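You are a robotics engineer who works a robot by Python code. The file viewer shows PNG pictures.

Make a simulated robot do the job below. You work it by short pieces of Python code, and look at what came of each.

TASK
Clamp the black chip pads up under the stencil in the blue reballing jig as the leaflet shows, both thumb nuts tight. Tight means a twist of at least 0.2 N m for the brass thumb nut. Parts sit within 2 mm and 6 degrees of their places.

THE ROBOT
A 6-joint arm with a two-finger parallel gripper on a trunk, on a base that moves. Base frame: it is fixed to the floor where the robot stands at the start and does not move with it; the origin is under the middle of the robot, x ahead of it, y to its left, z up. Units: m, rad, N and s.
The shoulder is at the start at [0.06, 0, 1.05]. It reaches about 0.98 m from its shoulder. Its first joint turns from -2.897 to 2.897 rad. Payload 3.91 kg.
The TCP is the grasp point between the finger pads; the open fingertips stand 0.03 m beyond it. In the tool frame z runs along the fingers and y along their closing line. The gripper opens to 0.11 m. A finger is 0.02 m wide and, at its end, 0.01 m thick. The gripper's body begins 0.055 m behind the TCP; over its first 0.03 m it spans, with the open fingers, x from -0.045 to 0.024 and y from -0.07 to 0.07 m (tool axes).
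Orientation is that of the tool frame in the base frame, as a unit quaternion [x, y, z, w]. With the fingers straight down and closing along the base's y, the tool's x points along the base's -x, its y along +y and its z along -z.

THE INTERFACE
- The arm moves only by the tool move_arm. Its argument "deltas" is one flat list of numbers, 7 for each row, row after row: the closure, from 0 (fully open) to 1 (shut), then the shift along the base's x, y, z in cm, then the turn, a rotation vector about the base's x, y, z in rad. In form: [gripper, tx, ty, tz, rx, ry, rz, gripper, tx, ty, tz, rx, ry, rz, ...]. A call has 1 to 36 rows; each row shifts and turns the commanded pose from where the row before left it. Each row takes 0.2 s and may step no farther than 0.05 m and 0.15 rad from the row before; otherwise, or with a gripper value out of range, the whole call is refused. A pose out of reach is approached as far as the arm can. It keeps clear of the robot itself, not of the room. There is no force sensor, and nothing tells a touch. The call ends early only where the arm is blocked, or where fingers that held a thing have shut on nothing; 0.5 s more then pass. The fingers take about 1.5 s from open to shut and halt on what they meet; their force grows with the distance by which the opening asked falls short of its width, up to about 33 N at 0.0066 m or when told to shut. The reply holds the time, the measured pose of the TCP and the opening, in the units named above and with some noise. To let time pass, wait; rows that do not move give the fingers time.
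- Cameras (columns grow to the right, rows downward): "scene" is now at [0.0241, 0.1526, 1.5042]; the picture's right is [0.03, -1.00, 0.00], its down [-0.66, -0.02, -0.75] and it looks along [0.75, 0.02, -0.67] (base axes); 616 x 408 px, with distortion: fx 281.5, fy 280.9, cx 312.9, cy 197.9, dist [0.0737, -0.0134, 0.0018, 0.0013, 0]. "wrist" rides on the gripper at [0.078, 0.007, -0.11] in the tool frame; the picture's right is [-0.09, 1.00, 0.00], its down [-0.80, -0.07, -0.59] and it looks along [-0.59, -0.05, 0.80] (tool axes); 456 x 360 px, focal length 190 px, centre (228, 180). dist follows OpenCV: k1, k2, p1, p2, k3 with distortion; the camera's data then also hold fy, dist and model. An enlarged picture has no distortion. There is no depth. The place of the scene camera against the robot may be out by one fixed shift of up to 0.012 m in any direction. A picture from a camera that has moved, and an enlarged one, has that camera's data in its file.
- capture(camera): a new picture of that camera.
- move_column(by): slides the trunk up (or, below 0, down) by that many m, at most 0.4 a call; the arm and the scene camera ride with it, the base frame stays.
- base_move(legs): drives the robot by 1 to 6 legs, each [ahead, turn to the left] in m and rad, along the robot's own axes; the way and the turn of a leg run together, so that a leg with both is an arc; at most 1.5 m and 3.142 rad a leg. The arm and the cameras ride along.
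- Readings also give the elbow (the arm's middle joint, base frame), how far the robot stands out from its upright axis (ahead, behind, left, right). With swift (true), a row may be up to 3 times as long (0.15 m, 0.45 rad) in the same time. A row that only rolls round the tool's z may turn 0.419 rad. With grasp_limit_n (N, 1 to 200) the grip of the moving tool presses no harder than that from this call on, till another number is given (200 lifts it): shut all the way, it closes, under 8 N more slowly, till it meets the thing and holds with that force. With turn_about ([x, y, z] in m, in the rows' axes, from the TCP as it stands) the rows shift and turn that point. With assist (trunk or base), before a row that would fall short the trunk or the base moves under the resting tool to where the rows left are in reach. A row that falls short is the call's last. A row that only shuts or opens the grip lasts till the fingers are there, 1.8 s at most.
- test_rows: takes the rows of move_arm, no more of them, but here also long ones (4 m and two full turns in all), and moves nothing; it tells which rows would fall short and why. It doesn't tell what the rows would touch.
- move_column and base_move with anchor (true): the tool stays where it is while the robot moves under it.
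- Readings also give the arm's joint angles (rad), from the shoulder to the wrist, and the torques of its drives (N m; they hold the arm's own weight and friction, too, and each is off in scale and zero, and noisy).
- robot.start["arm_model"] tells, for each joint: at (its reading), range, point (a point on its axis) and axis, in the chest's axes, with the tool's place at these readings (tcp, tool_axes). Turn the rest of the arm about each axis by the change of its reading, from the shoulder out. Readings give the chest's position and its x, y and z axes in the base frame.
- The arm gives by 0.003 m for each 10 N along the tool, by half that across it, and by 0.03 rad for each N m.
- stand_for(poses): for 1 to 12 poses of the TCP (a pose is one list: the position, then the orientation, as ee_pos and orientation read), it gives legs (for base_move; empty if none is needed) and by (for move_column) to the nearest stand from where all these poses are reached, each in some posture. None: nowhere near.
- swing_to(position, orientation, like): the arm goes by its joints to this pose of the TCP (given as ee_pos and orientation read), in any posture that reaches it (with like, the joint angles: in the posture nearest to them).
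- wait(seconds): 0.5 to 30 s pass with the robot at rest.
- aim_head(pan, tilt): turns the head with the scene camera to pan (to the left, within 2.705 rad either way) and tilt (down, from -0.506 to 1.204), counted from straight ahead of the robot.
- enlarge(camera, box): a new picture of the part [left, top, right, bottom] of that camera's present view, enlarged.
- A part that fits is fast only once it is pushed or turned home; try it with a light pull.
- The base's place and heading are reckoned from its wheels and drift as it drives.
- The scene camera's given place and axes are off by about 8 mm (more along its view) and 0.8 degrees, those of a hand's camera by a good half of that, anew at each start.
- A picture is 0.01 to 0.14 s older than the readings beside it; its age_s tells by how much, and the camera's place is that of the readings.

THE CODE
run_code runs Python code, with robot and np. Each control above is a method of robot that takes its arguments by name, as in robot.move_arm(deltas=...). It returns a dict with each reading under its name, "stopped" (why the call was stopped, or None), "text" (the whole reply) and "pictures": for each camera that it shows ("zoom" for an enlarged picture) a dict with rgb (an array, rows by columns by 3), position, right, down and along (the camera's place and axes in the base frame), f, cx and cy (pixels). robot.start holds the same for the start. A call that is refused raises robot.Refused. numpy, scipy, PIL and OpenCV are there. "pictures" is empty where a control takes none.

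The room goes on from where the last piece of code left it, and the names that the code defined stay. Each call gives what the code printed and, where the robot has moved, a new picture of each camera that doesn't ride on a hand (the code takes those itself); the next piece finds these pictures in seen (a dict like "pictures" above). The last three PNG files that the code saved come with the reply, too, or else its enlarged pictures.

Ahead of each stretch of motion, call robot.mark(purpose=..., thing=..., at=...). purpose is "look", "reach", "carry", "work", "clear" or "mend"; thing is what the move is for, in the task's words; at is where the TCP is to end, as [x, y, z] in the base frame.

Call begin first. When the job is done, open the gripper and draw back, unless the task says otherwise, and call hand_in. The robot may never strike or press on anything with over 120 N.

Request:
begin()

```text
The code runs in /workdir/runs/start0.
time_s: 0.0
ee_pos: [0.3111, -0.3607, 1.1253]
orientation: [0.001, 1.0, 0.0, 0.0]
finger_gap: 0.1099
joint angles: [0.962, 0.117, 0.0, 1.861, 0.0, 1.164, -0.962]
joint torques: [0.63, -14.54, -0.33, -9.43, -0.06, -0.02, -0.09]
elbow: [0.1094, -0.0702, 1.4442]
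trunk travel left (down, up): [-0.475, 0.135]
robot x, y, heading: [-0.0002, -0.0007, -0.001]
stands out: [0.365, 0.26, 0.263, 0.43]
chest position: [-0.0002, 0.0002, 1.0503]
chest axes: [[1.0, 0.0, 0.0], [0.0, 1.0, 0.0], [0.0, 0.0, 1.0]]
head pan, tilt: [0.026, 0.728]
at 0 s; pictures: scene
```

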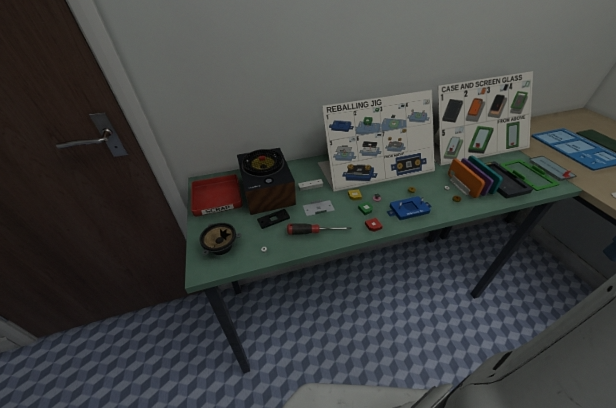

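```python
from PIL import Image
print(robot.start.keys())
print(robot.start['text'])
print(robot.start['arm_model'])
def save(p,name,sc=1):
    im=Image.fromarray(p['rgb'])
    if sc!=1: im=im.resize((int(im.width*sc),int(im.height*sc)),Image.LANCZOS)
    im.save(name)
r=robot.enlarge(camera='scene',box=[318,85,443,195]); z=r['pictures']['zoom']; print(z['rgb'].shape,{k:v for k,v in z.items() if k!='rgb'}); save(z,'a.png')
r=robot.enlarge(camera='scene',box=[335,175,475,245]); save(r['pictures']['zoom'],'b.png')
r=robot.enlarge(camera='scene',box=[240,170,380,265]); save(r['pictures']['zoom'],'c.png')
```

```text
dict_keys(['stopped', 'text', 'time_s', 'ee_pos', 'orientation', 'finger_gap', 'joint angles', 'joint torques', 'elbow', 'trunk travel left (down, up)', 'robot x, y, heading', 'stands out', 'chest position', 'chest axes', 'head pan, tilt', 'pictures', 'arm_model'])
time_s: 0.0
ee_pos: [0.3111, -0.3607, 1.1253]
orientation: [0.001, 1.0, 0.0, 0.0]
finger_gap: 0.1099
joint angles: [0.962, 0.117, 0.0, 1.861, 0.0, 1.164, -0.962]
joint torques: [0.63, -14.54, -0.33, -9.43, -0.06, -0.02, -0.09]
elbow: [0.1094, -0.0702, 1.4442]
trunk travel left (down, up): [-0.475, 0.135]
robot x, y, heading: [-0.0002, -0.0007, -0.001]
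stands out: [0.365, 0.26, 0.263, 0.43]
chest position: [-0.0002, 0.0002, 1.0503]
chest axes: [[1.0, 0.0, 0.0], [0.0, 1.0, 0.0], [0.0, 0.0, 1.0]]
head pan, tilt: [0.026, 0.728]
{'at': [0.9622, 0.11729, 0.0, 1.86052, -0.00017, 1.16361, -0.9622], 'range': [[-2.86234, 2.86234], [-1.46608, 2.05949], [0.0, 0.0], [0.03491, 2.56563], [-2.86234, 2.86234], [-2.00713, 2.00713], [-3.00197, 3.00197]], 'point': [[0.06, 0.0, -0.1598], [0.06, 0.0, 0.0002], [0.068, -0.0115, 0.1193], [0.1082, -0.0692, 0.393], [0.1789, -0.1707, 0.3808], [0.311, -0.3602, 0.2812], [0.311, -0.3602, 0.2112]], 'axis': [[0.0, 0.0, -1.0], [0.8205, 0.5717, 0.0], [0.0, 0.0, 0.0], [0.8205, 0.5717, 0.0], [0.525, -0.7534, -0.3959], [0.8204, 0.5717, -0.0001], [0.0, -0.0001, -1.0]], 'slides': [False, False, False, False, False, False, False], 'tcp': [0.311, -0.3603, 0.0762], 'tool_axes': [[-1.0, 0.0, 0.0], [0.0, 1.0, -0.0001], [0.0, -0.0001, -1.0]]}
(411, 616, 3) {'position': array([0.0241, 0.1526, 1.5042]), 'right': array([ 0.026 , -0.9997,  0.    ]), 'down': array([-0.6648, -0.0173, -0.7468]), 'along': array([ 0.7465,  0.0194, -0.6651]), 'f': 1059.2, 'cx': 57.7, 'cy': 421.6, 'age_s': 0.122}
at 0 s; pictures: a.png, b.png, c.png
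```

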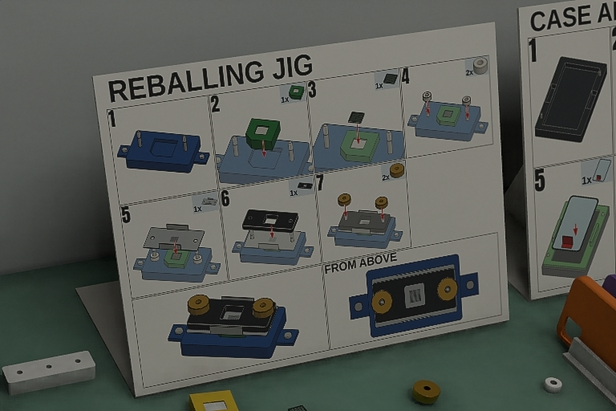

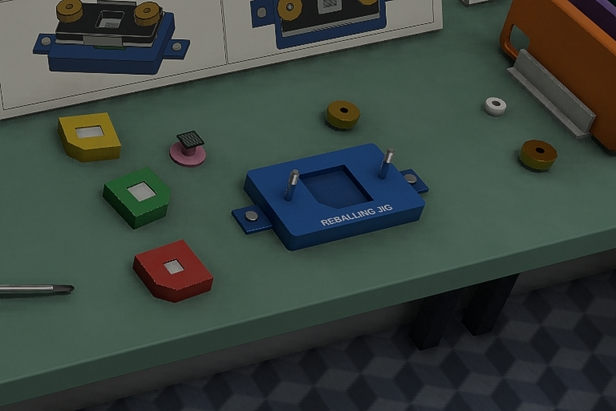

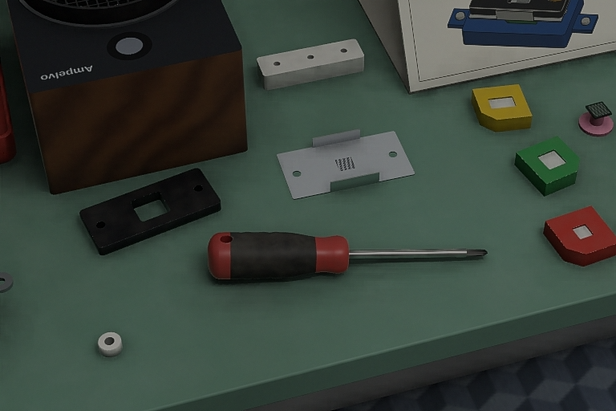

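```python
def zoom(box,name,cam='scene',sc=1.6):
    r=robot.enlarge(camera=cam,box=box); z=r['pictures']['zoom']; save(z,name,sc); return z
zoom([322,100,382,140],'a.png',sc=2)
zoom([374,94,434,134],'b.png',sc=2)
zoom([328,128,388,168],'c.png',sc=2)
```

```text
at 0 s; pictures: a.png, b.png, c.png
```

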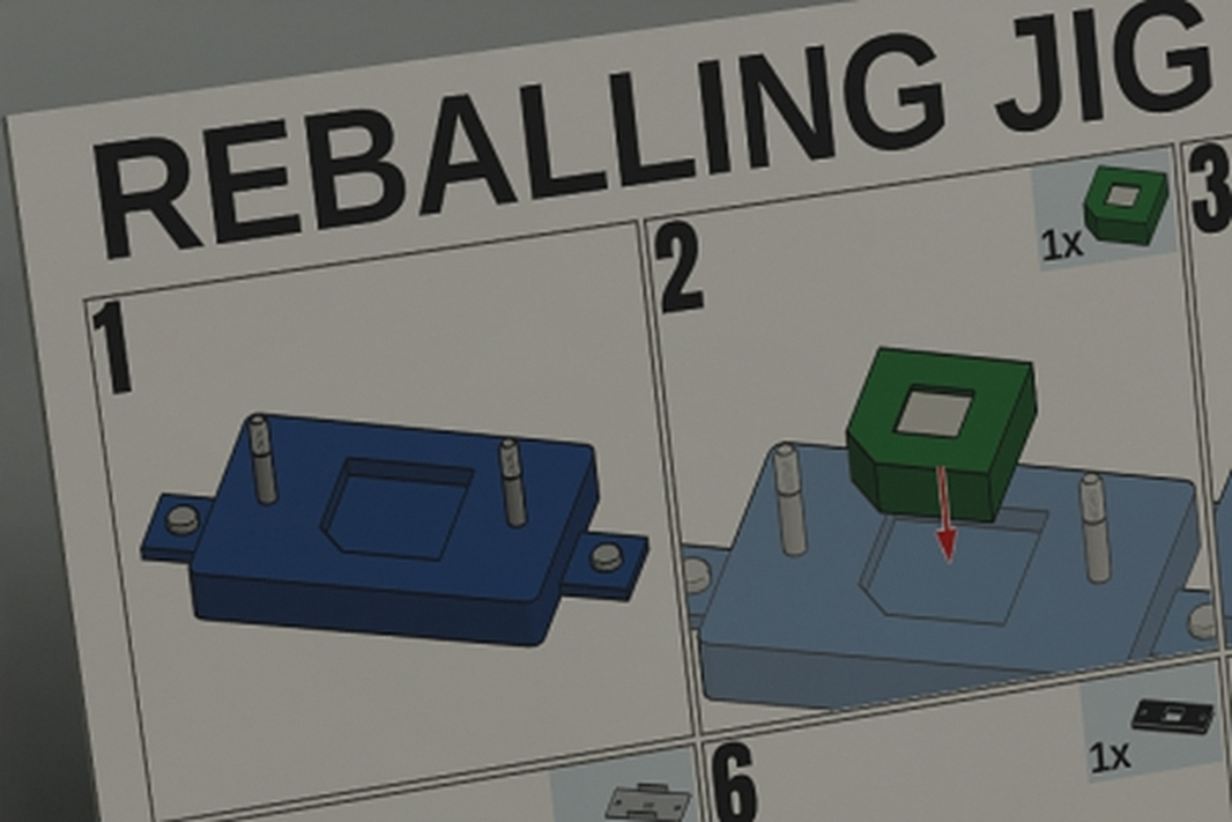

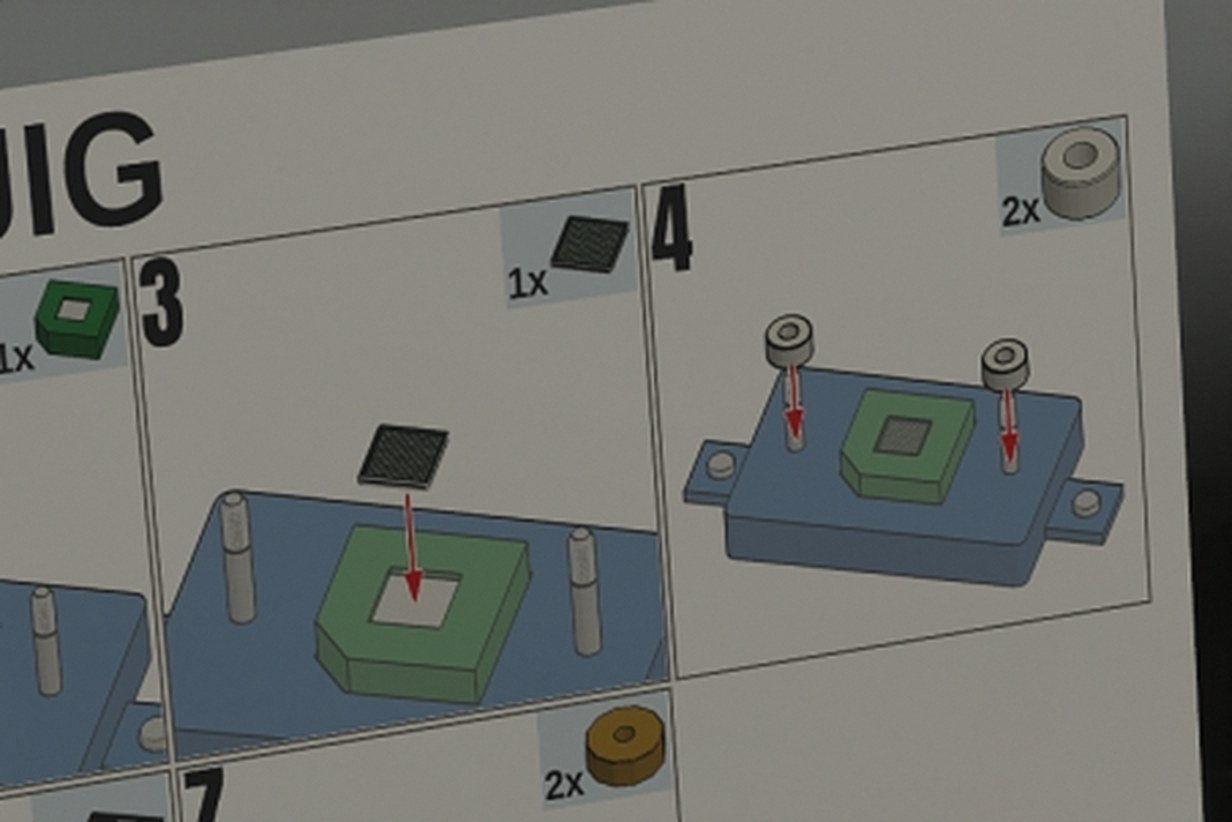

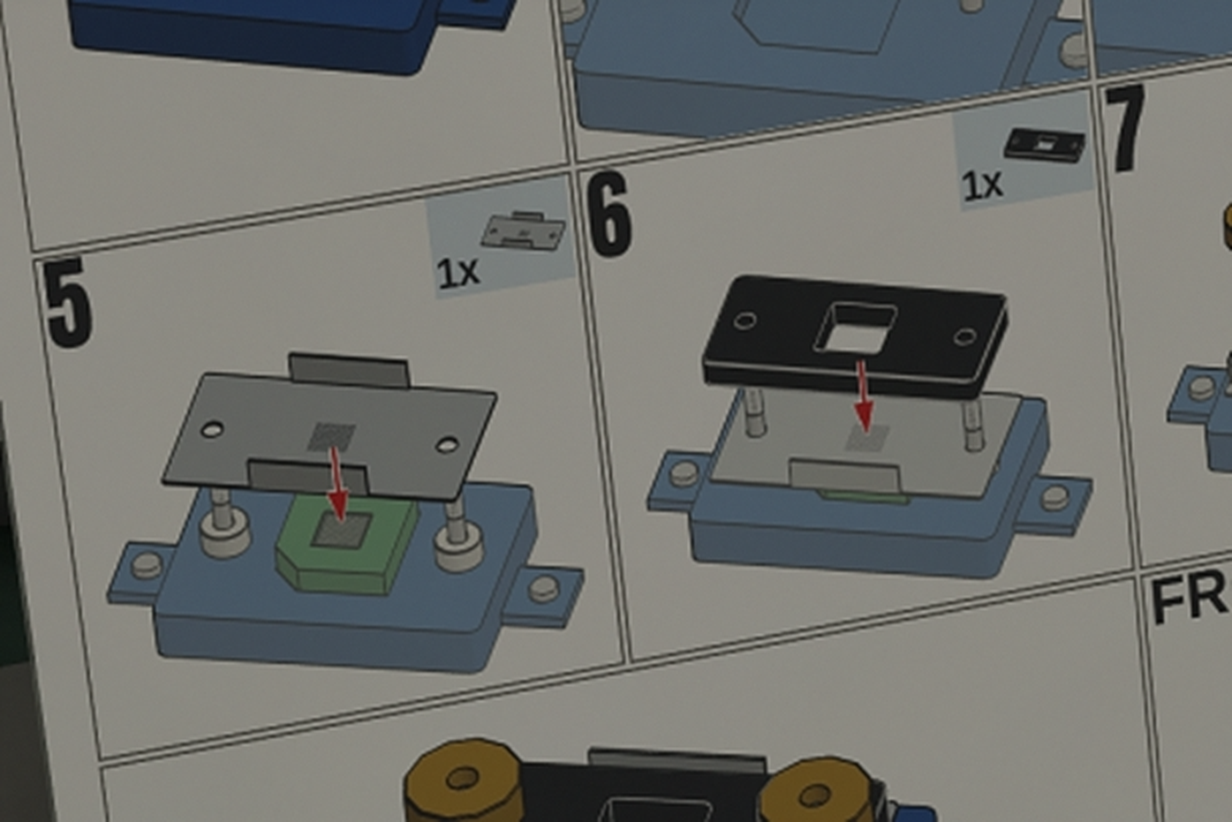

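```python
zoom([370,122,424,158],'a.png',sc=2)
zoom([333,153,387,189],'b.png',sc=2)
zoom([381,146,435,182],'c.png',sc=2)
```

```text
at 0 s; pictures: a.png, b.png, c.png
```

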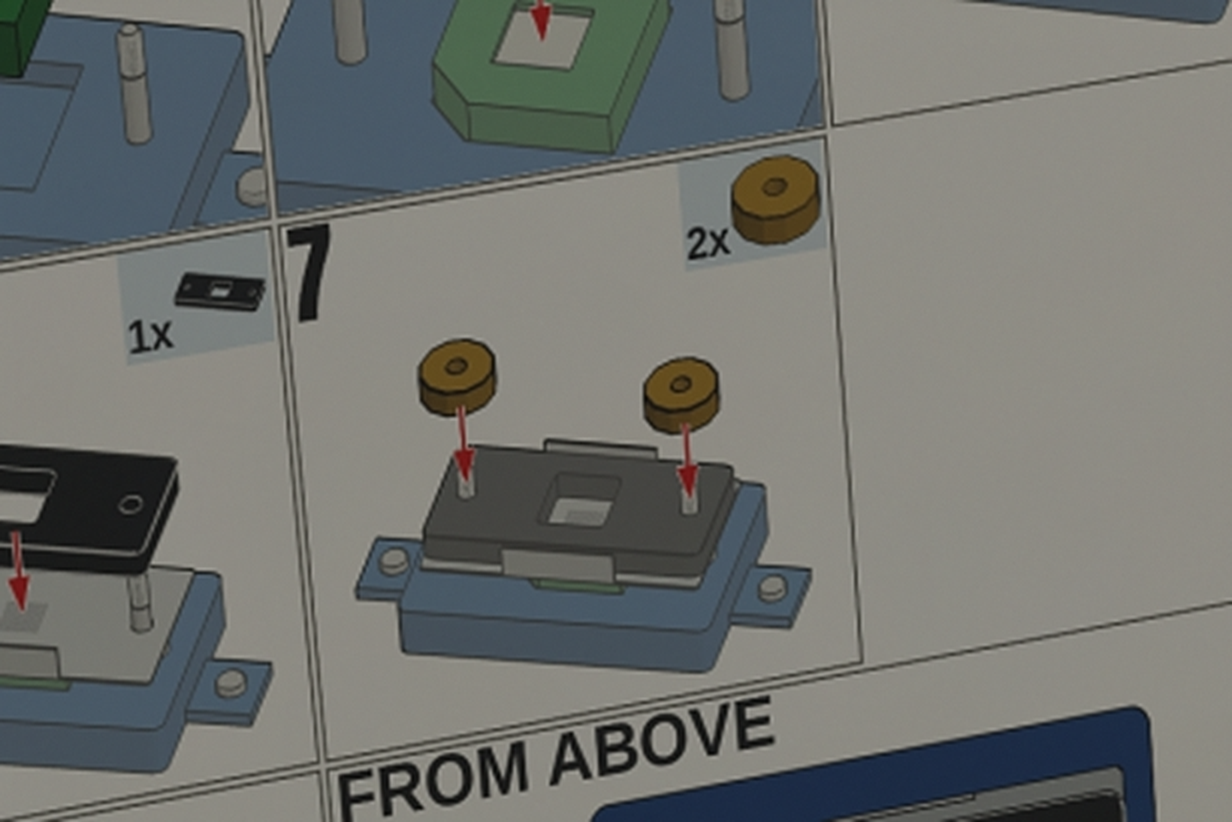

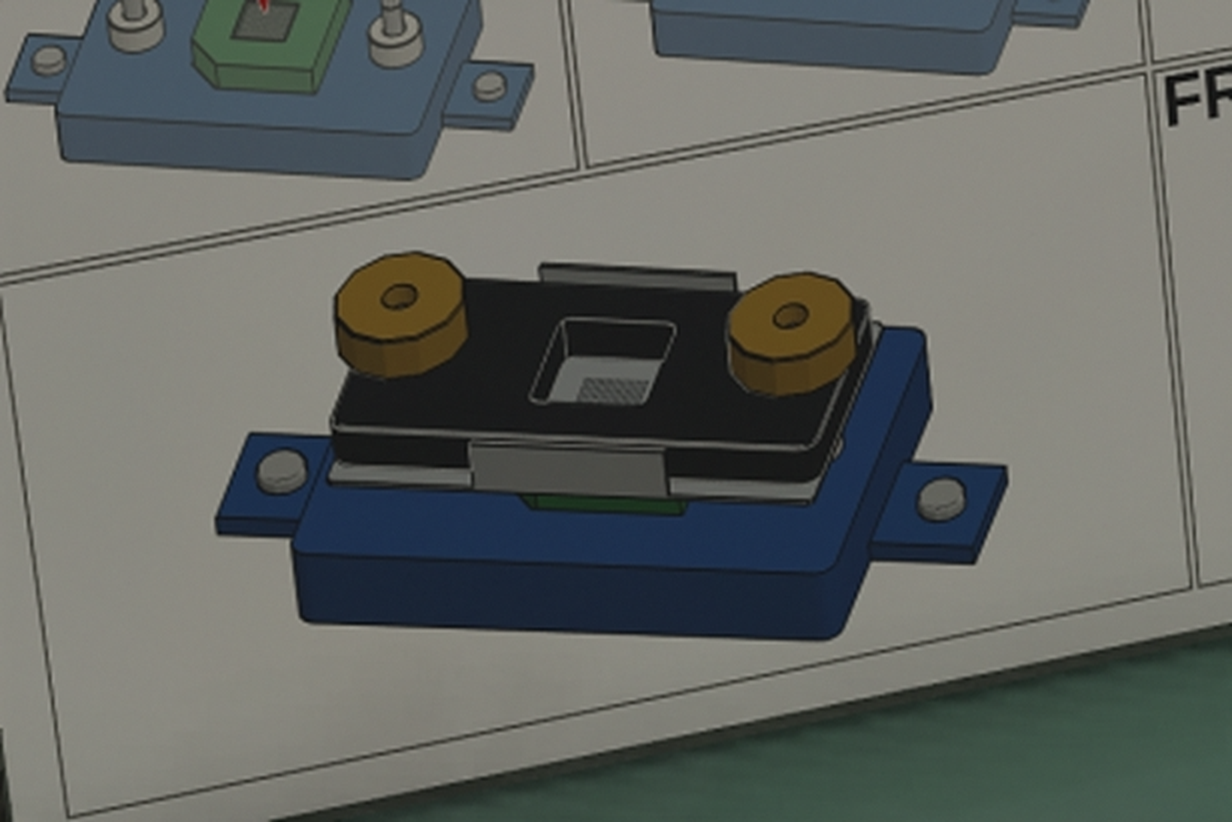

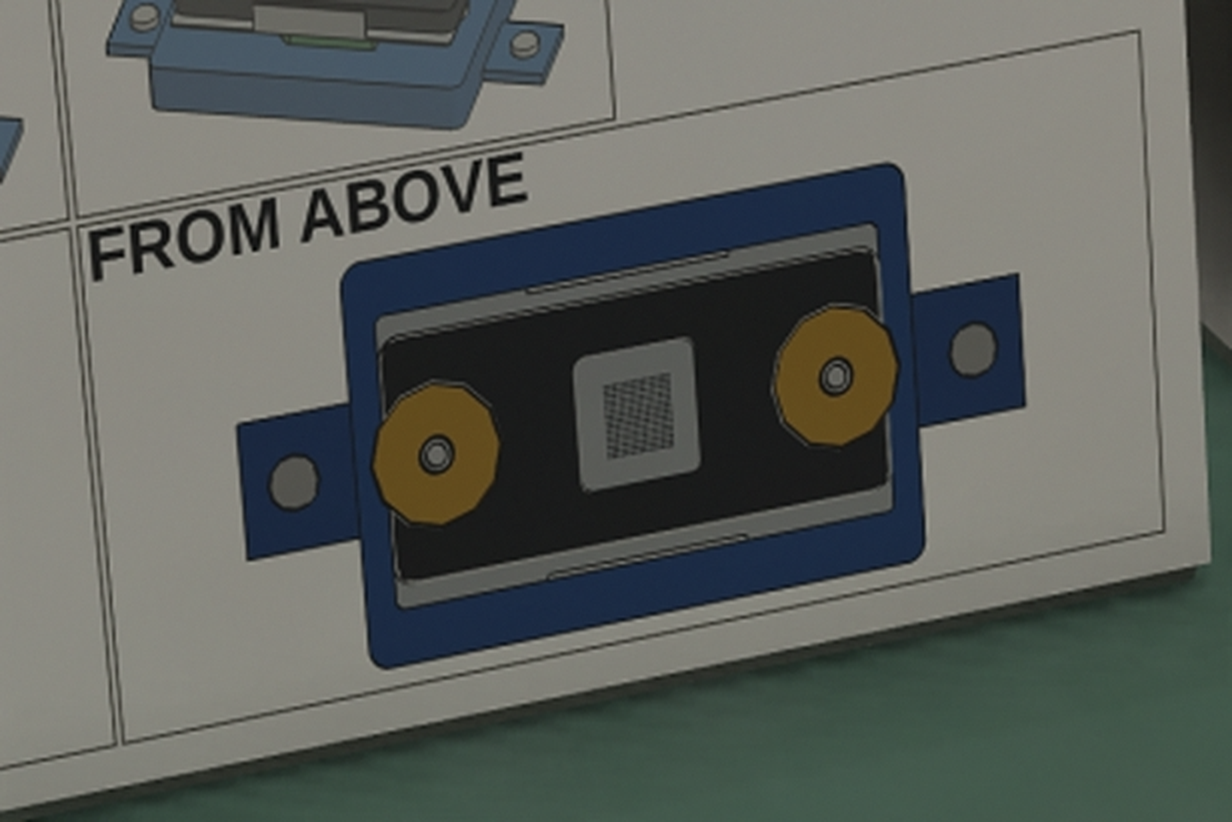

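```python
Z1=zoom([383,188,437,224],'a.png',sc=2)
Z2=zoom([341,183,395,219],'b.png',sc=2)
Z3=zoom([405,175,471,219],'c.png',sc=2)
```

```text
at 0 s; pictures: a.png, b.png, c.png
```

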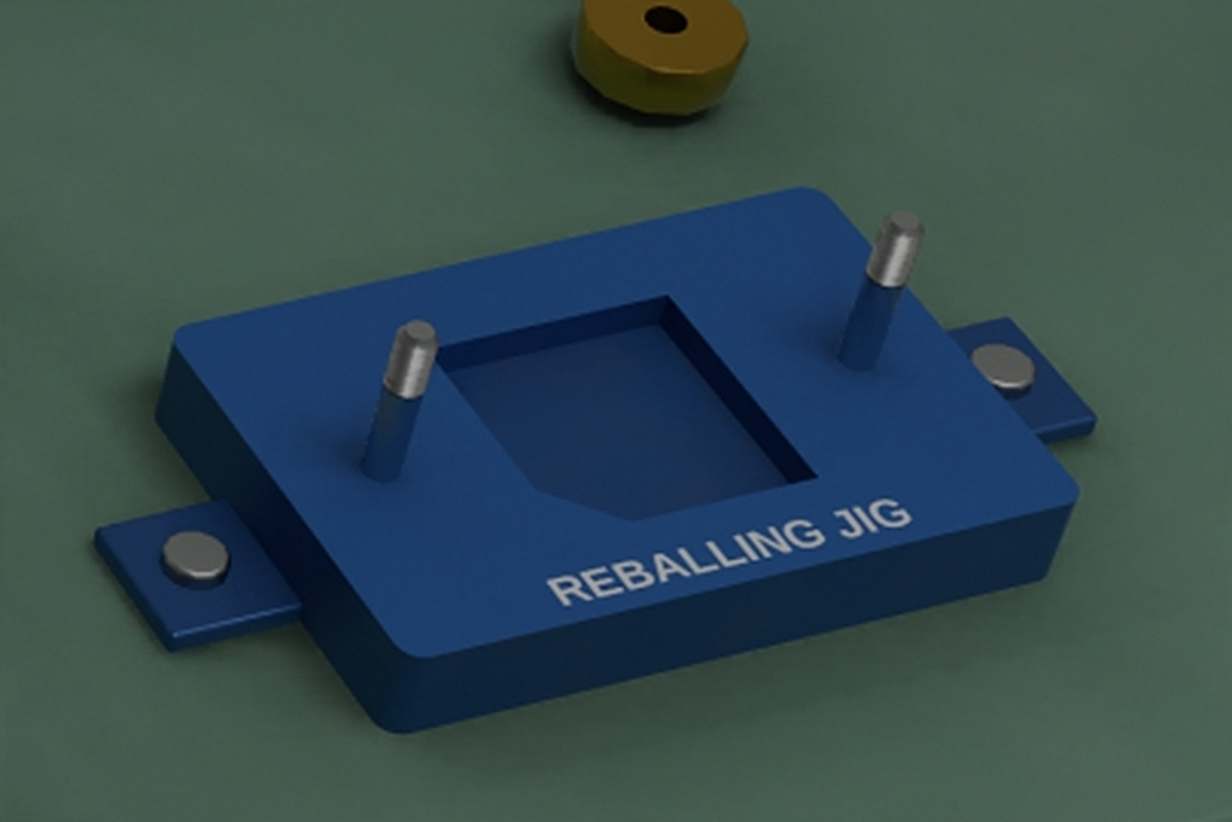

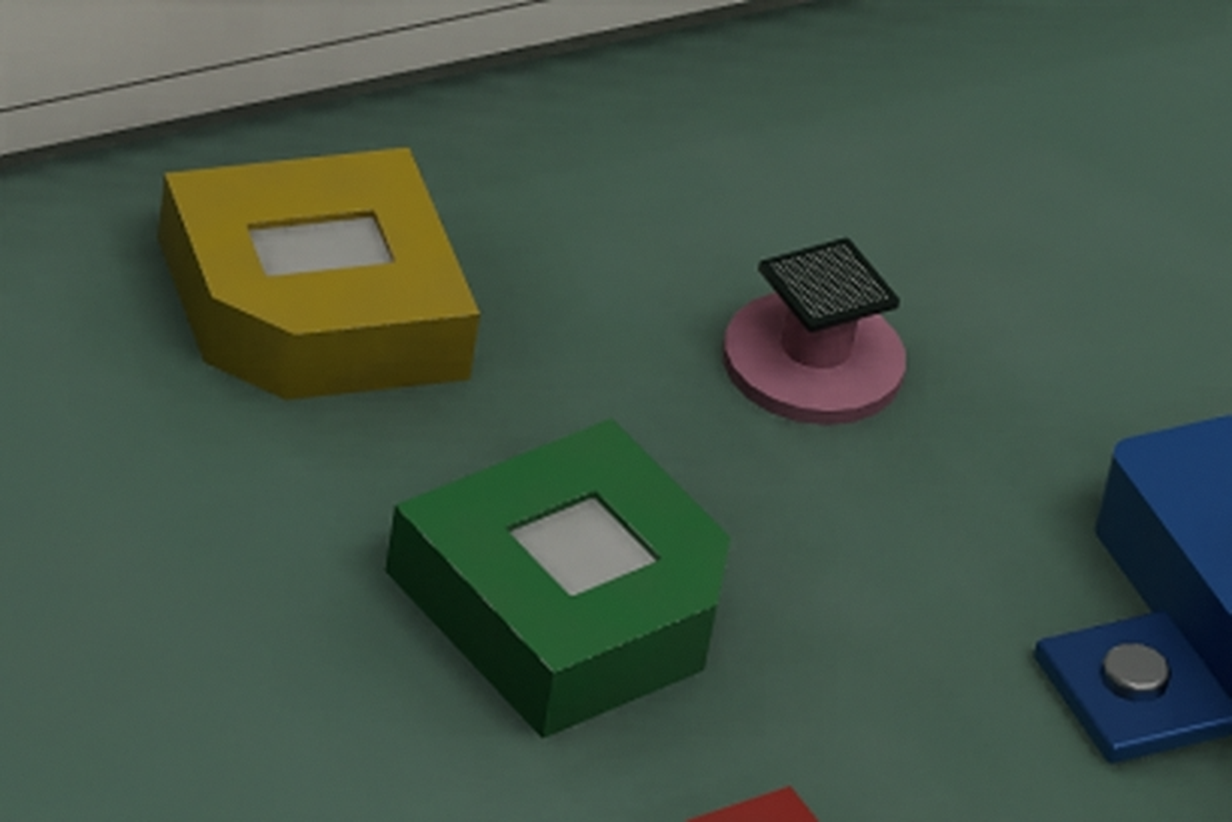

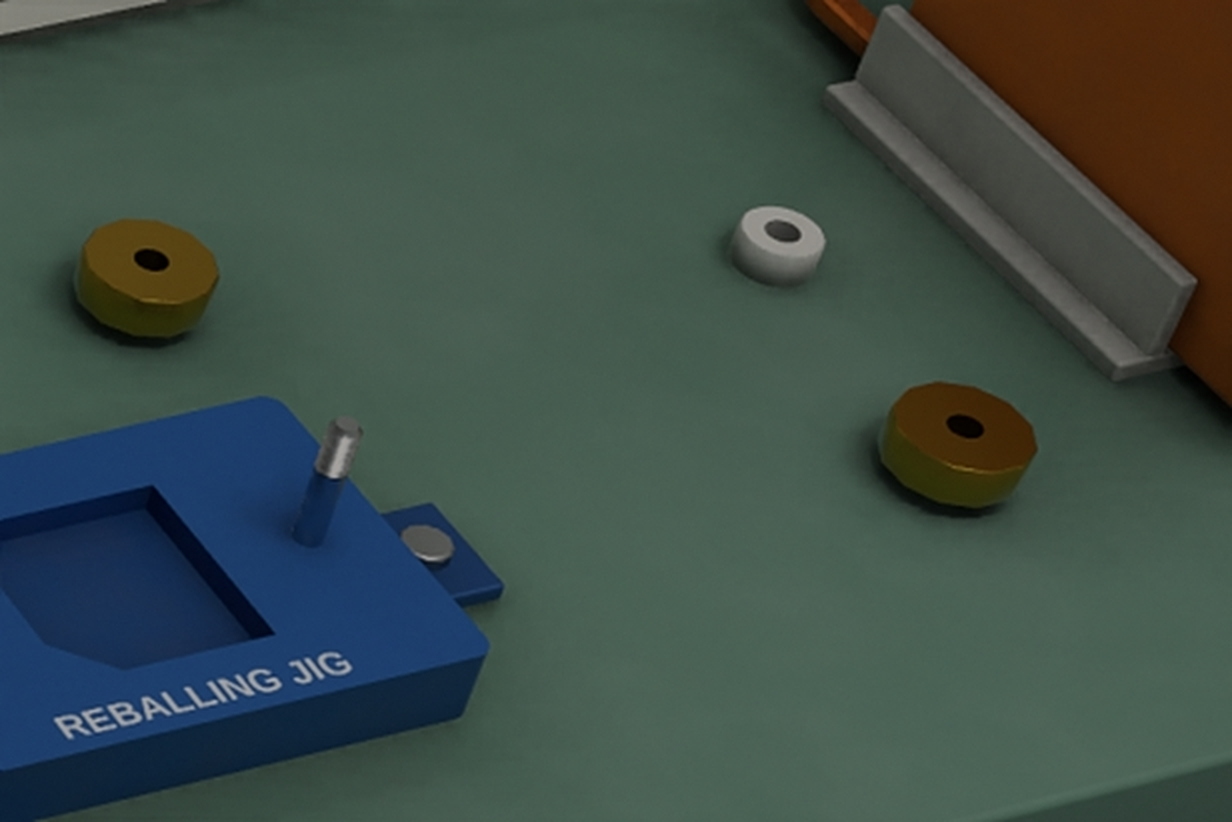

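```python
Z4=zoom([292,190,346,226],'a.png',sc=2)
Z5=zoom([232,203,310,255],'b.png',sc=2)
r=robot.capture(camera='wrist'); W0=r['pictures']['wrist']; save(W0,'c.png',2)
print({k:v for k,v in W0.items() if k!='rgb'})
print(r['text'])
```

```text
{'position': array([ 0.2307, -0.3536,  1.2356]), 'right': array([ 0.087 ,  0.9962, -0.0014]), 'down': array([ 0.8014, -0.0691,  0.594 ]), 'along': array([ 0.5917, -0.0528, -0.8044]), 'f': 189.9, 'cx': 228.0, 'cy': 180.0, 'age_s': 0.107}
taken
at 0 s; pictures: a.png, b.png, c.png
```

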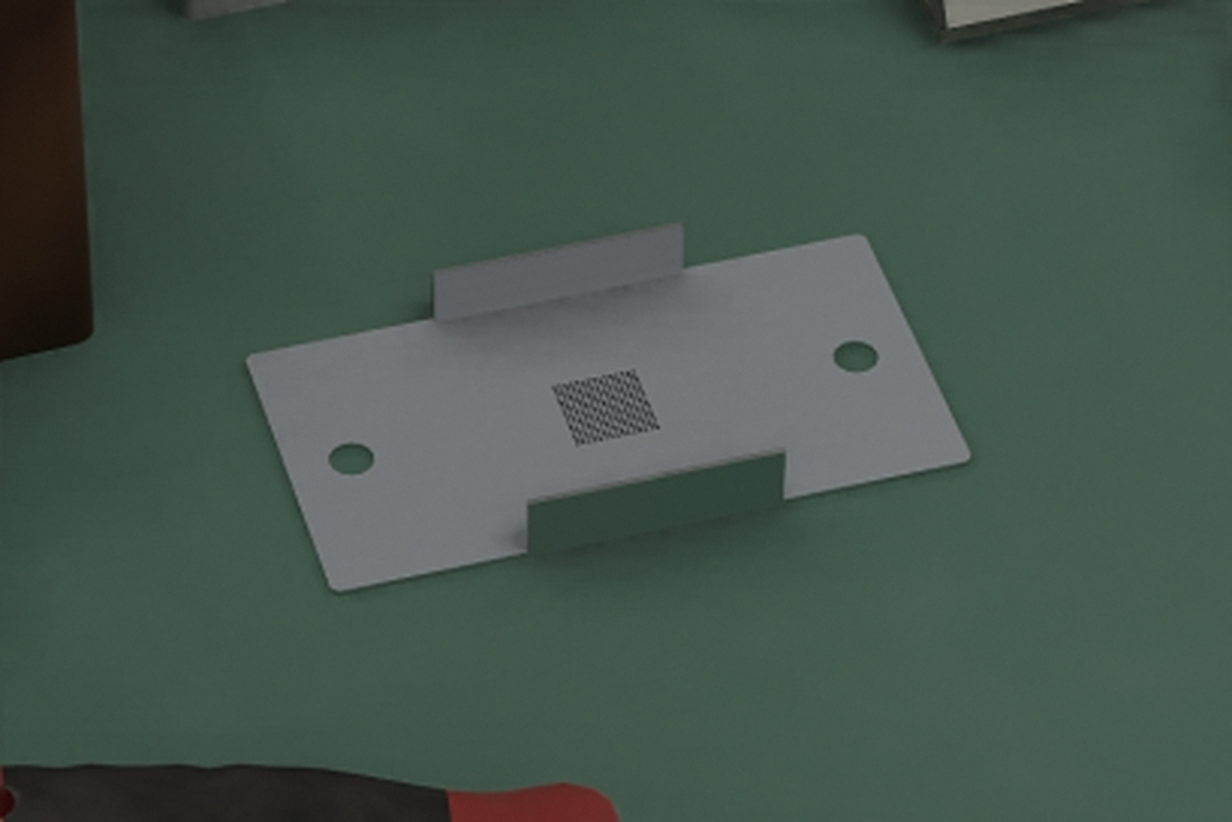

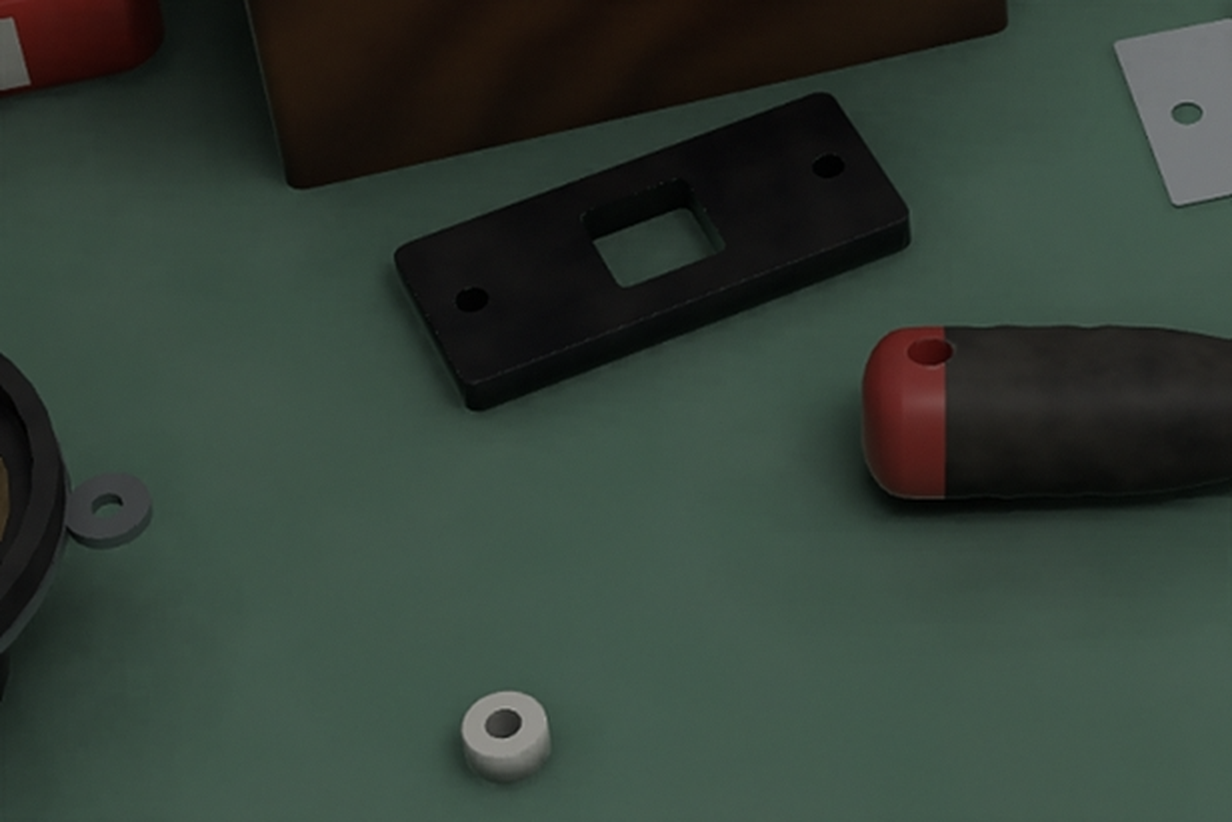

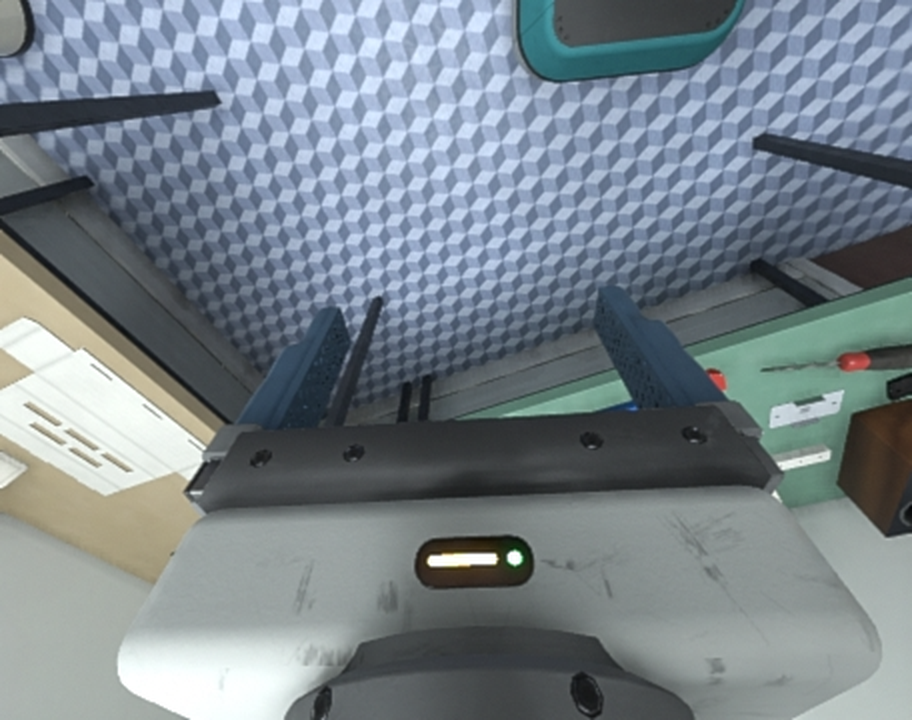

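```python
import cv2
from scipy.spatial.transform import Rotation as Rot
def ray(p,u,v,sc=1):
    # u,v in picture scaled by sc (continuous coords, with corner origin)
    u=u/sc; v=v/sc
    if 'dist' in p and p['dist'] is not None:
        K=np.array([[p['f'],0,p['cx']],[0,p.get('fy',p['f']),p['cy']],[0,0,1.]])
        x,y=cv2.undistortPoints(np.array([[[u,v]]],float),K,np.array(p['dist'],float))[0,0]
    else:
        x=(u-p['cx'])/p['f']; y=(v-p['cy'])/p['f']
    d=x*np.array(p['right'])+y*np.array(p['down'])+np.array(p['along'])
    return np.array(p['position'],float),d/np.linalg.norm(d)
def onz(p,u,v,z,sc=1):
    o,d=ray(p,u,v,sc); return o+d*(z-o[2])/d[2]
def tri(rays):
    A=np.zeros((3,3));b=np.zeros(3)
    for o,d in rays:
        M=np.eye(3)-np.outer(d,d);A+=M;b+=M@o
    x=np.linalg.solve(A,b)
    return x,[np.linalg.norm(np.cross(x-o,d)) for o,d in rays]
def proj(p,X,sc=1):
    X=np.atleast_2d(X)-np.array(p['position'])
    z=X@np.array(p['along'])
    return np.stack([(X@np.array(p['right']))/z*p['f']+p['cx'],(X@np.array(p['down']))/z*p['f']+p['cy']],1)*sc
np.set_printoptions(precision=4,suppress=True,linewidth=150)
ZW=zoom([372,165,440,219],'a.png',cam='wrist',sc=2)
print({k:v for k,v in ZW.items() if k!='rgb'},ZW['rgb'].shape)
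print({k:v for k,v in robot.start['pictures']['scene'].items() if k!='rgb'})
```

```text
{'position': array([ 0.2307, -0.3536,  1.2356]), 'right': array([ 0.087 ,  0.9962, -0.0014]), 'down': array([ 0.8014, -0.0691,  0.594 ]), 'along': array([ 0.5917, -0.0528, -0.8044]), 'f': 1265.9, 'cx': -958.7, 'cy': 100.0, 'age_s': 0.107} (360, 456, 3)
{'position': array([0.0241, 0.1526, 1.5042]), 'right': array([ 0.026 , -0.9997,  0.    ]), 'down': array([-0.6648, -0.0173, -0.7468]), 'along': array([ 0.7465,  0.0194, -0.6651]), 'f': 281.5, 'cx': 312.9, 'cy': 197.9, 'fy': 280.9, 'dist': array([ 0.0737, -0.0134,  0.0018,  0.0013,  0.    ]), 'model': 'radial', 'age_s': 0.122}
at 0 s; pictures: a.png
```

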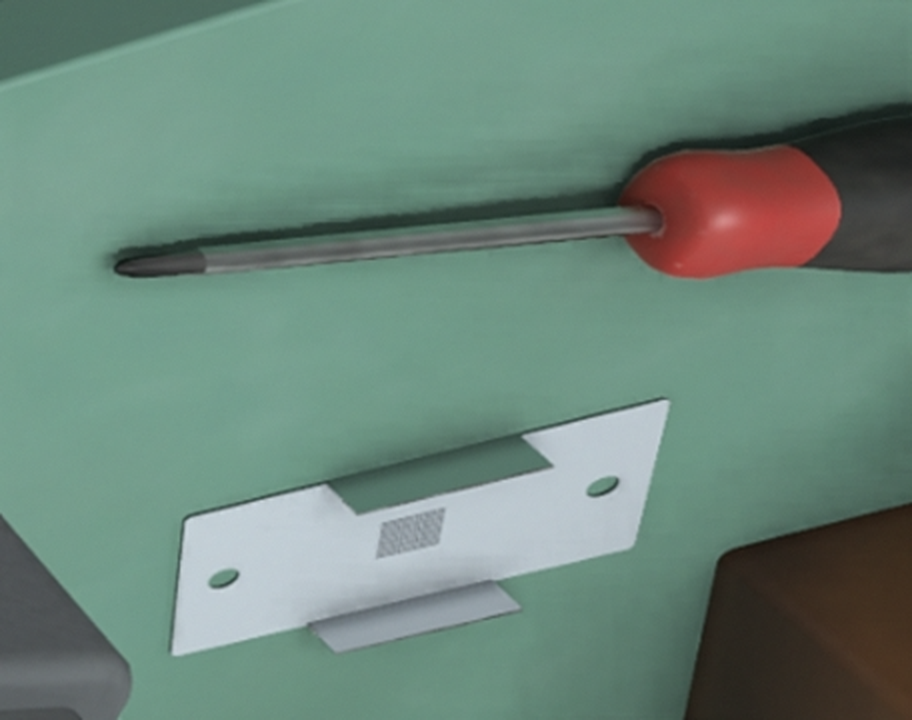

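```python
a=tri([ray(Z4,351,458,2),ray(ZW,603,486,2)]);b=tri([ray(Z4,856,356,2),ray(ZW,224,578,2)])
print(a,b,np.linalg.norm(a[0]-b[0]))
zt=(a[0][2]+b[0][2])/2
S0=robot.start['pictures']['scene']
for n,(p,u,v,dz) in dict(pinL=(Z1,382,470,.016),pinR=(Z1,858,360,.016),green=(Z2,584,545,.014),chip=(Z2,829,280,.015),nut1=(Z3,151,260,.01),nut2=(Z3,965,426,.01),sp1=(Z3,783,231,.008),sp2=(Z5,503,723,.008),frL=(Z5,472,299,.008),frR=(Z5,828,165,.008),stL=(Z4,351,458,0),stR=(Z4,856,356,0),boxL=(Z5,290,188,0),boxR=(Z5,1008,30,0)).items():
    print(n,onz(p,u,v,zt+dz,2))
for u,v in [(186,288),(582,191),(188,178),(334,191),(435,170),(616,215)]:
    print((u,v),onz(S0,u,v,zt))
print('legs',onz(S0,246,372,0),onz(S0,476,297,0))
```

```text
(array([0.6949, 0.1895, 0.8206]), [np.float64(0.022391919222121973), np.float64(0.02239191922212205)]) (array([0.7175, 0.114 , 0.8218]), [np.float64(0.022709277963493448), np.float64(0.022709277963493212)]) 0.07885102716669873
pinL [ 0.7258 -0.1225  0.8372]
pinR [ 0.7519 -0.1995  0.8372]
green [ 0.7333 -0.0133  0.8352]
chip [ 0.7943 -0.0589  0.8362]
nut1 [ 0.8392 -0.1922  0.8312]
nut2 [ 0.7934 -0.3365  0.8312]
sp1 [ 0.8541 -0.3221  0.8292]
sp2 [0.5492 0.3127 0.8292]
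frL [0.659  0.3363 0.8292]
frR [0.7003 0.2662 0.8292]
stL [0.7265 0.1902 0.8212]
stR [0.7512 0.1126 0.8212]
boxL [0.6983 0.3831 0.8212]
boxR [0.7522 0.2315 0.8212]
(186, 288) [0.4238 0.4988 0.8212]
(582, 191) [ 0.8548 -0.7833  0.8212]
(188, 178) [0.8958 0.6642 0.8212]
(334, 191) [0.8317 0.0945 0.8212]
(435, 170) [ 0.974  -0.3161  0.8212]
(616, 215) [ 0.7355 -0.8061  0.8212]
legs [0.4844 0.477  0.    ] [ 0.8978 -0.7423  0.    ]
at 0 s; pictures: none, as the robot has not moved
```

```python
R0=Rot.from_quat([0,1,0,0])
def Ryaw(deg): return Rot.from_euler('z',deg,degrees=True)*R0
poses=[[x,y,z]+list(Ryaw(a).as_quat()) for x,y,z,a in [(0.87,-0.33,0.84,-71),(0.81,-0.35,0.84,0),(0.54,0.31,0.84,-71),(0.68,0.30,0.84,30),(0.74,-0.16,0.87,-71),(0.87,-0.33,0.95,-71)]]
print(robot.stand_for(poses=poses)['text'])
for z in (0.2,0.3): print(onz(W0,545,80,z,2),onz(W0,700,68,z,2),onz(W0,518,10,z,2))
Z6=zoom([228,140,318,230],'a.png',sc=2)
Z7=zoom([425,145,515,205],'b.png',sc=2)
zoom([228,0,456,180],'c.png',cam='wrist',sc=2)
```

```text
legs: [[0.0, -0.588], [0.2704, 0.0], [0.0, 0.588]]
by: 0.0
[ 0.2484 -0.1606  0.2   ] [0.2565 0.1719 0.2   ] [ 0.1291 -0.2207  0.2   ]
[ 0.2467 -0.1792  0.3   ] [0.254  0.1211 0.3   ] [ 0.1389 -0.2335  0.3   ]
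at 0 s; pictures: scene, a.png, b.png, c.png
```

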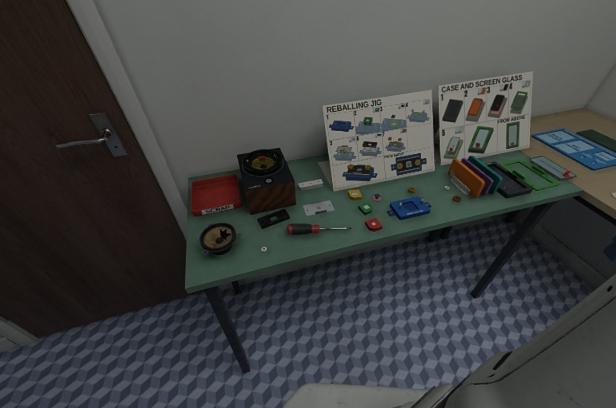

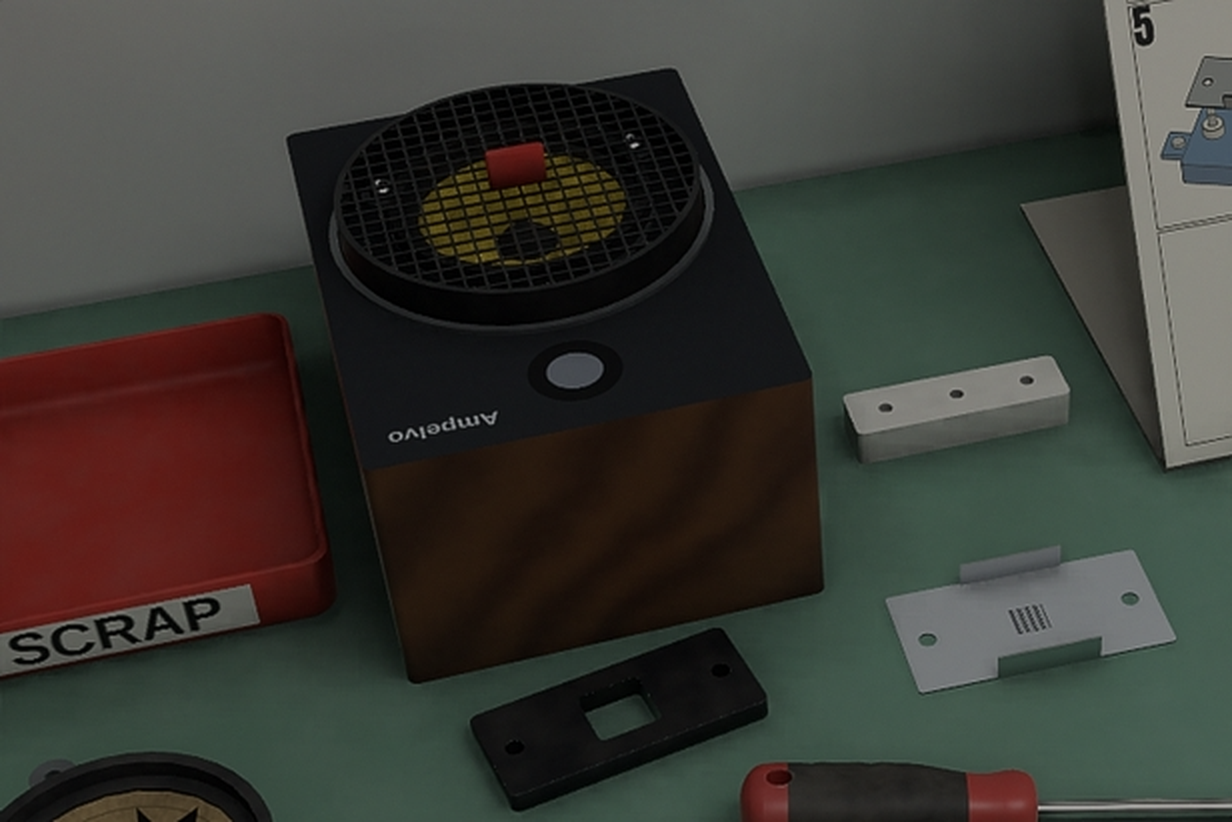

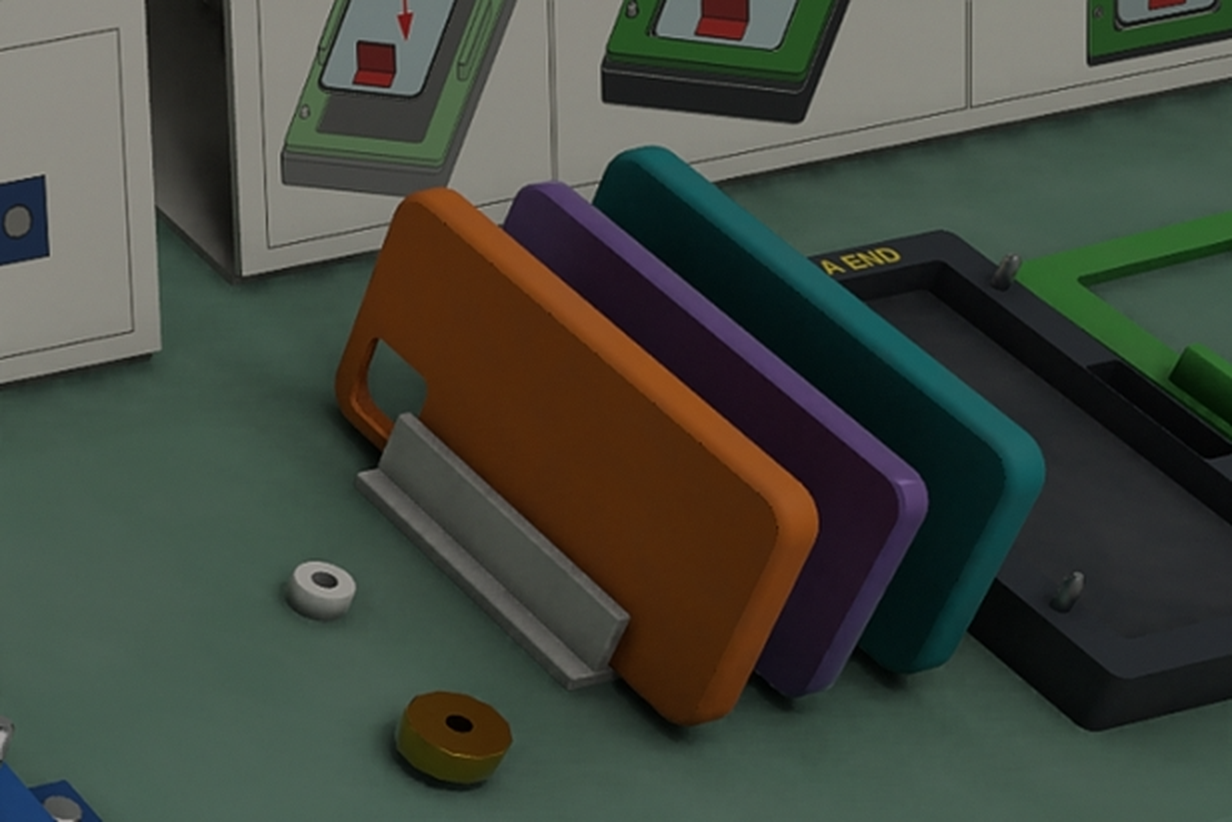

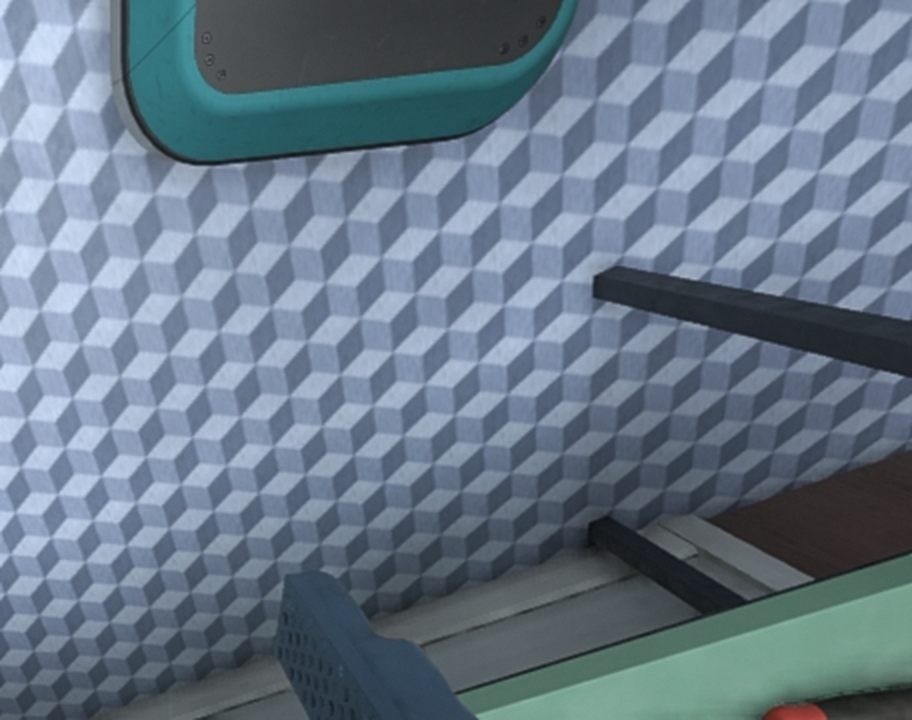

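```python
robot.mark(purpose='reach',thing='green chip nest',at=[0.45,-0.47,1.125])
r=robot.base_move(legs=[[0.26,-0.3]]); print(r['text'])
robot.mark(purpose='look',thing='blue reballing jig and its parts',at=list(r['ee_pos']))
r=robot.aim_head(pan=0.15,tilt=1.0); print(r['text'])
```

```text
time_s: 2.3
ee_pos: [0.4463, -0.4694, 1.1266]
orientation: [0.151, 0.988, 0.001, 0.0]
finger_gap: 0.1099
joint angles: [0.963, 0.117, 0.0, 1.859, 0.0, 1.164, -0.963]
joint torques: [0.73, -14.56, -0.37, -9.13, 0.01, -0.12, -0.15]
elbow: [0.342, -0.1303, 1.4425]
trunk travel left (down, up): [-0.475, 0.135]
robot x, y, heading: [0.2594, -0.035, -0.304]
stands out: [0.364, 0.26, 0.263, 0.431]
chest position: [0.2583, -0.0323, 1.05]
chest axes: [[0.9536, -0.301, 0.0006], [0.301, 0.9536, 0.0], [-0.0005, 0.0001, 1.0]]
head pan, tilt: [0.026, 0.728]
time_s: 3.4
ee_pos: [0.4475, -0.4707, 1.1267]
orientation: [0.151, 0.988, 0.001, 0.0]
finger_gap: 0.1099
joint angles: [0.963, 0.117, 0.0, 1.861, 0.0, 1.164, -0.963]
joint torques: [0.56, -14.51, -0.34, -9.41, -0.06, -0.04, -0.09]
elbow: [0.342, -0.1303, 1.4425]
trunk travel left (down, up): [-0.475, 0.135]
robot x, y, heading: [0.2594, -0.035, -0.304]
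stands out: [0.365, 0.26, 0.263, 0.431]
chest position: [0.2588, -0.0324, 1.05]
chest axes: [[0.9537, -0.3008, 0.0], [0.3008, 0.9537, 0.0], [0.0, 0.0, 1.0]]
head pan, tilt: [0.15, 0.997]
at 3 s; pictures: scene
```

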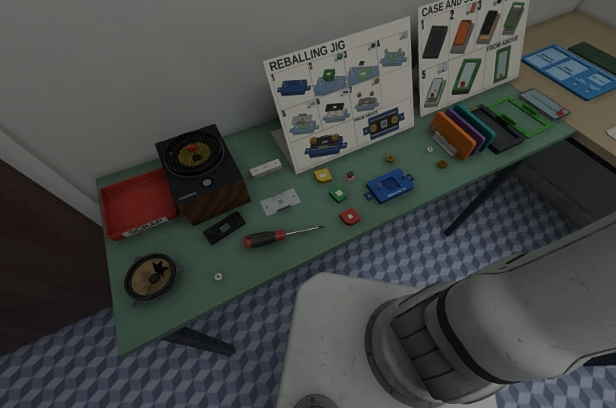

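```python
S1=seen['scene']; print({k:v for k,v in S1.items() if k!='rgb'})
LAST=r
Y1=zoom([357,163,423,207],'a.png',sc=2)
Y2=zoom([305,163,371,207],'b.png',sc=2)
Y3=zoom([382,133,454,181],'c.png',sc=2)
Y4=zoom([250,182,310,222],'d.npy.jpg',sc=2)
Y5=zoom([192,206,258,250],'e.npy.jpg',sc=2)
Y6=zoom([194,260,242,292],'f.npy.jpg',sc=2)
Y7=zoom([140,120,290,230],'g.npy.jpg',sc=2)
for i in range(3):
    r=robot.capture(camera='wrist'); print(r.keys(), {k:v for k,v in r['pictures']['wrist'].items() if k!='rgb'})
print({k:v for k,v in Y1.items() if k!='rgb'})
```

```text
{'position': array([0.3122, 0.1206, 1.4794]), 'right': array([-0.1543, -0.988 ,  0.    ]), 'down': array([-0.83  ,  0.1297, -0.5424]), 'along': array([ 0.5359, -0.0837, -0.8401]), 'f': 281.5, 'cx': 312.9, 'cy': 197.9, 'fy': 280.9, 'dist': array([ 0.0737, -0.0134,  0.0018,  0.0013,  0.    ]), 'model': 'radial', 'age_s': 0.116}
dict_keys(['stopped', 'text', 'taken', 'pictures']) {'position': array([ 0.3739, -0.4397,  1.2351]), 'right': array([ 0.3836,  0.9235, -0.    ]), 'down': array([ 0.743 , -0.3086,  0.5939]), 'along': array([ 0.5485, -0.2279, -0.8045]), 'f': 189.9, 'cx': 228.0, 'cy': 180.0, 'age_s': 0.101}
dict_keys(['stopped', 'text', 'taken', 'pictures']) {'position': array([ 0.3739, -0.4397,  1.2351]), 'right': array([ 0.3836,  0.9235, -0.    ]), 'down': array([ 0.743 , -0.3086,  0.5939]), 'along': array([ 0.5485, -0.2279, -0.8045]), 'f': 189.9, 'cx': 228.0, 'cy': 180.0, 'age_s': 0.101}
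dict_keys(['stopped', 'text', 'taken', 'pictures']) {'position': array([ 0.3739, -0.4397,  1.2351]), 'right': array([ 0.3836,  0.9235, -0.    ]), 'down': array([ 0.743 , -0.3086,  0.5939]), 'along': array([ 0.5485, -0.2279, -0.8045]), 'f': 189.9, 'cx': 228.0, 'cy': 180.0, 'age_s': 0.101}
{'position': array([0.3122, 0.1206, 1.4794]), 'right': array([-0.1543, -0.988 ,  0.    ]), 'down': array([-0.83  ,  0.1297, -0.5424]), 'along': array([ 0.5359, -0.0837, -0.8401]), 'f': 2627.8, 'cx': -405.0, 'cy': 325.9, 'age_s': 0.116}
at 3 s; pictures: a.png, b.png, c.png
```

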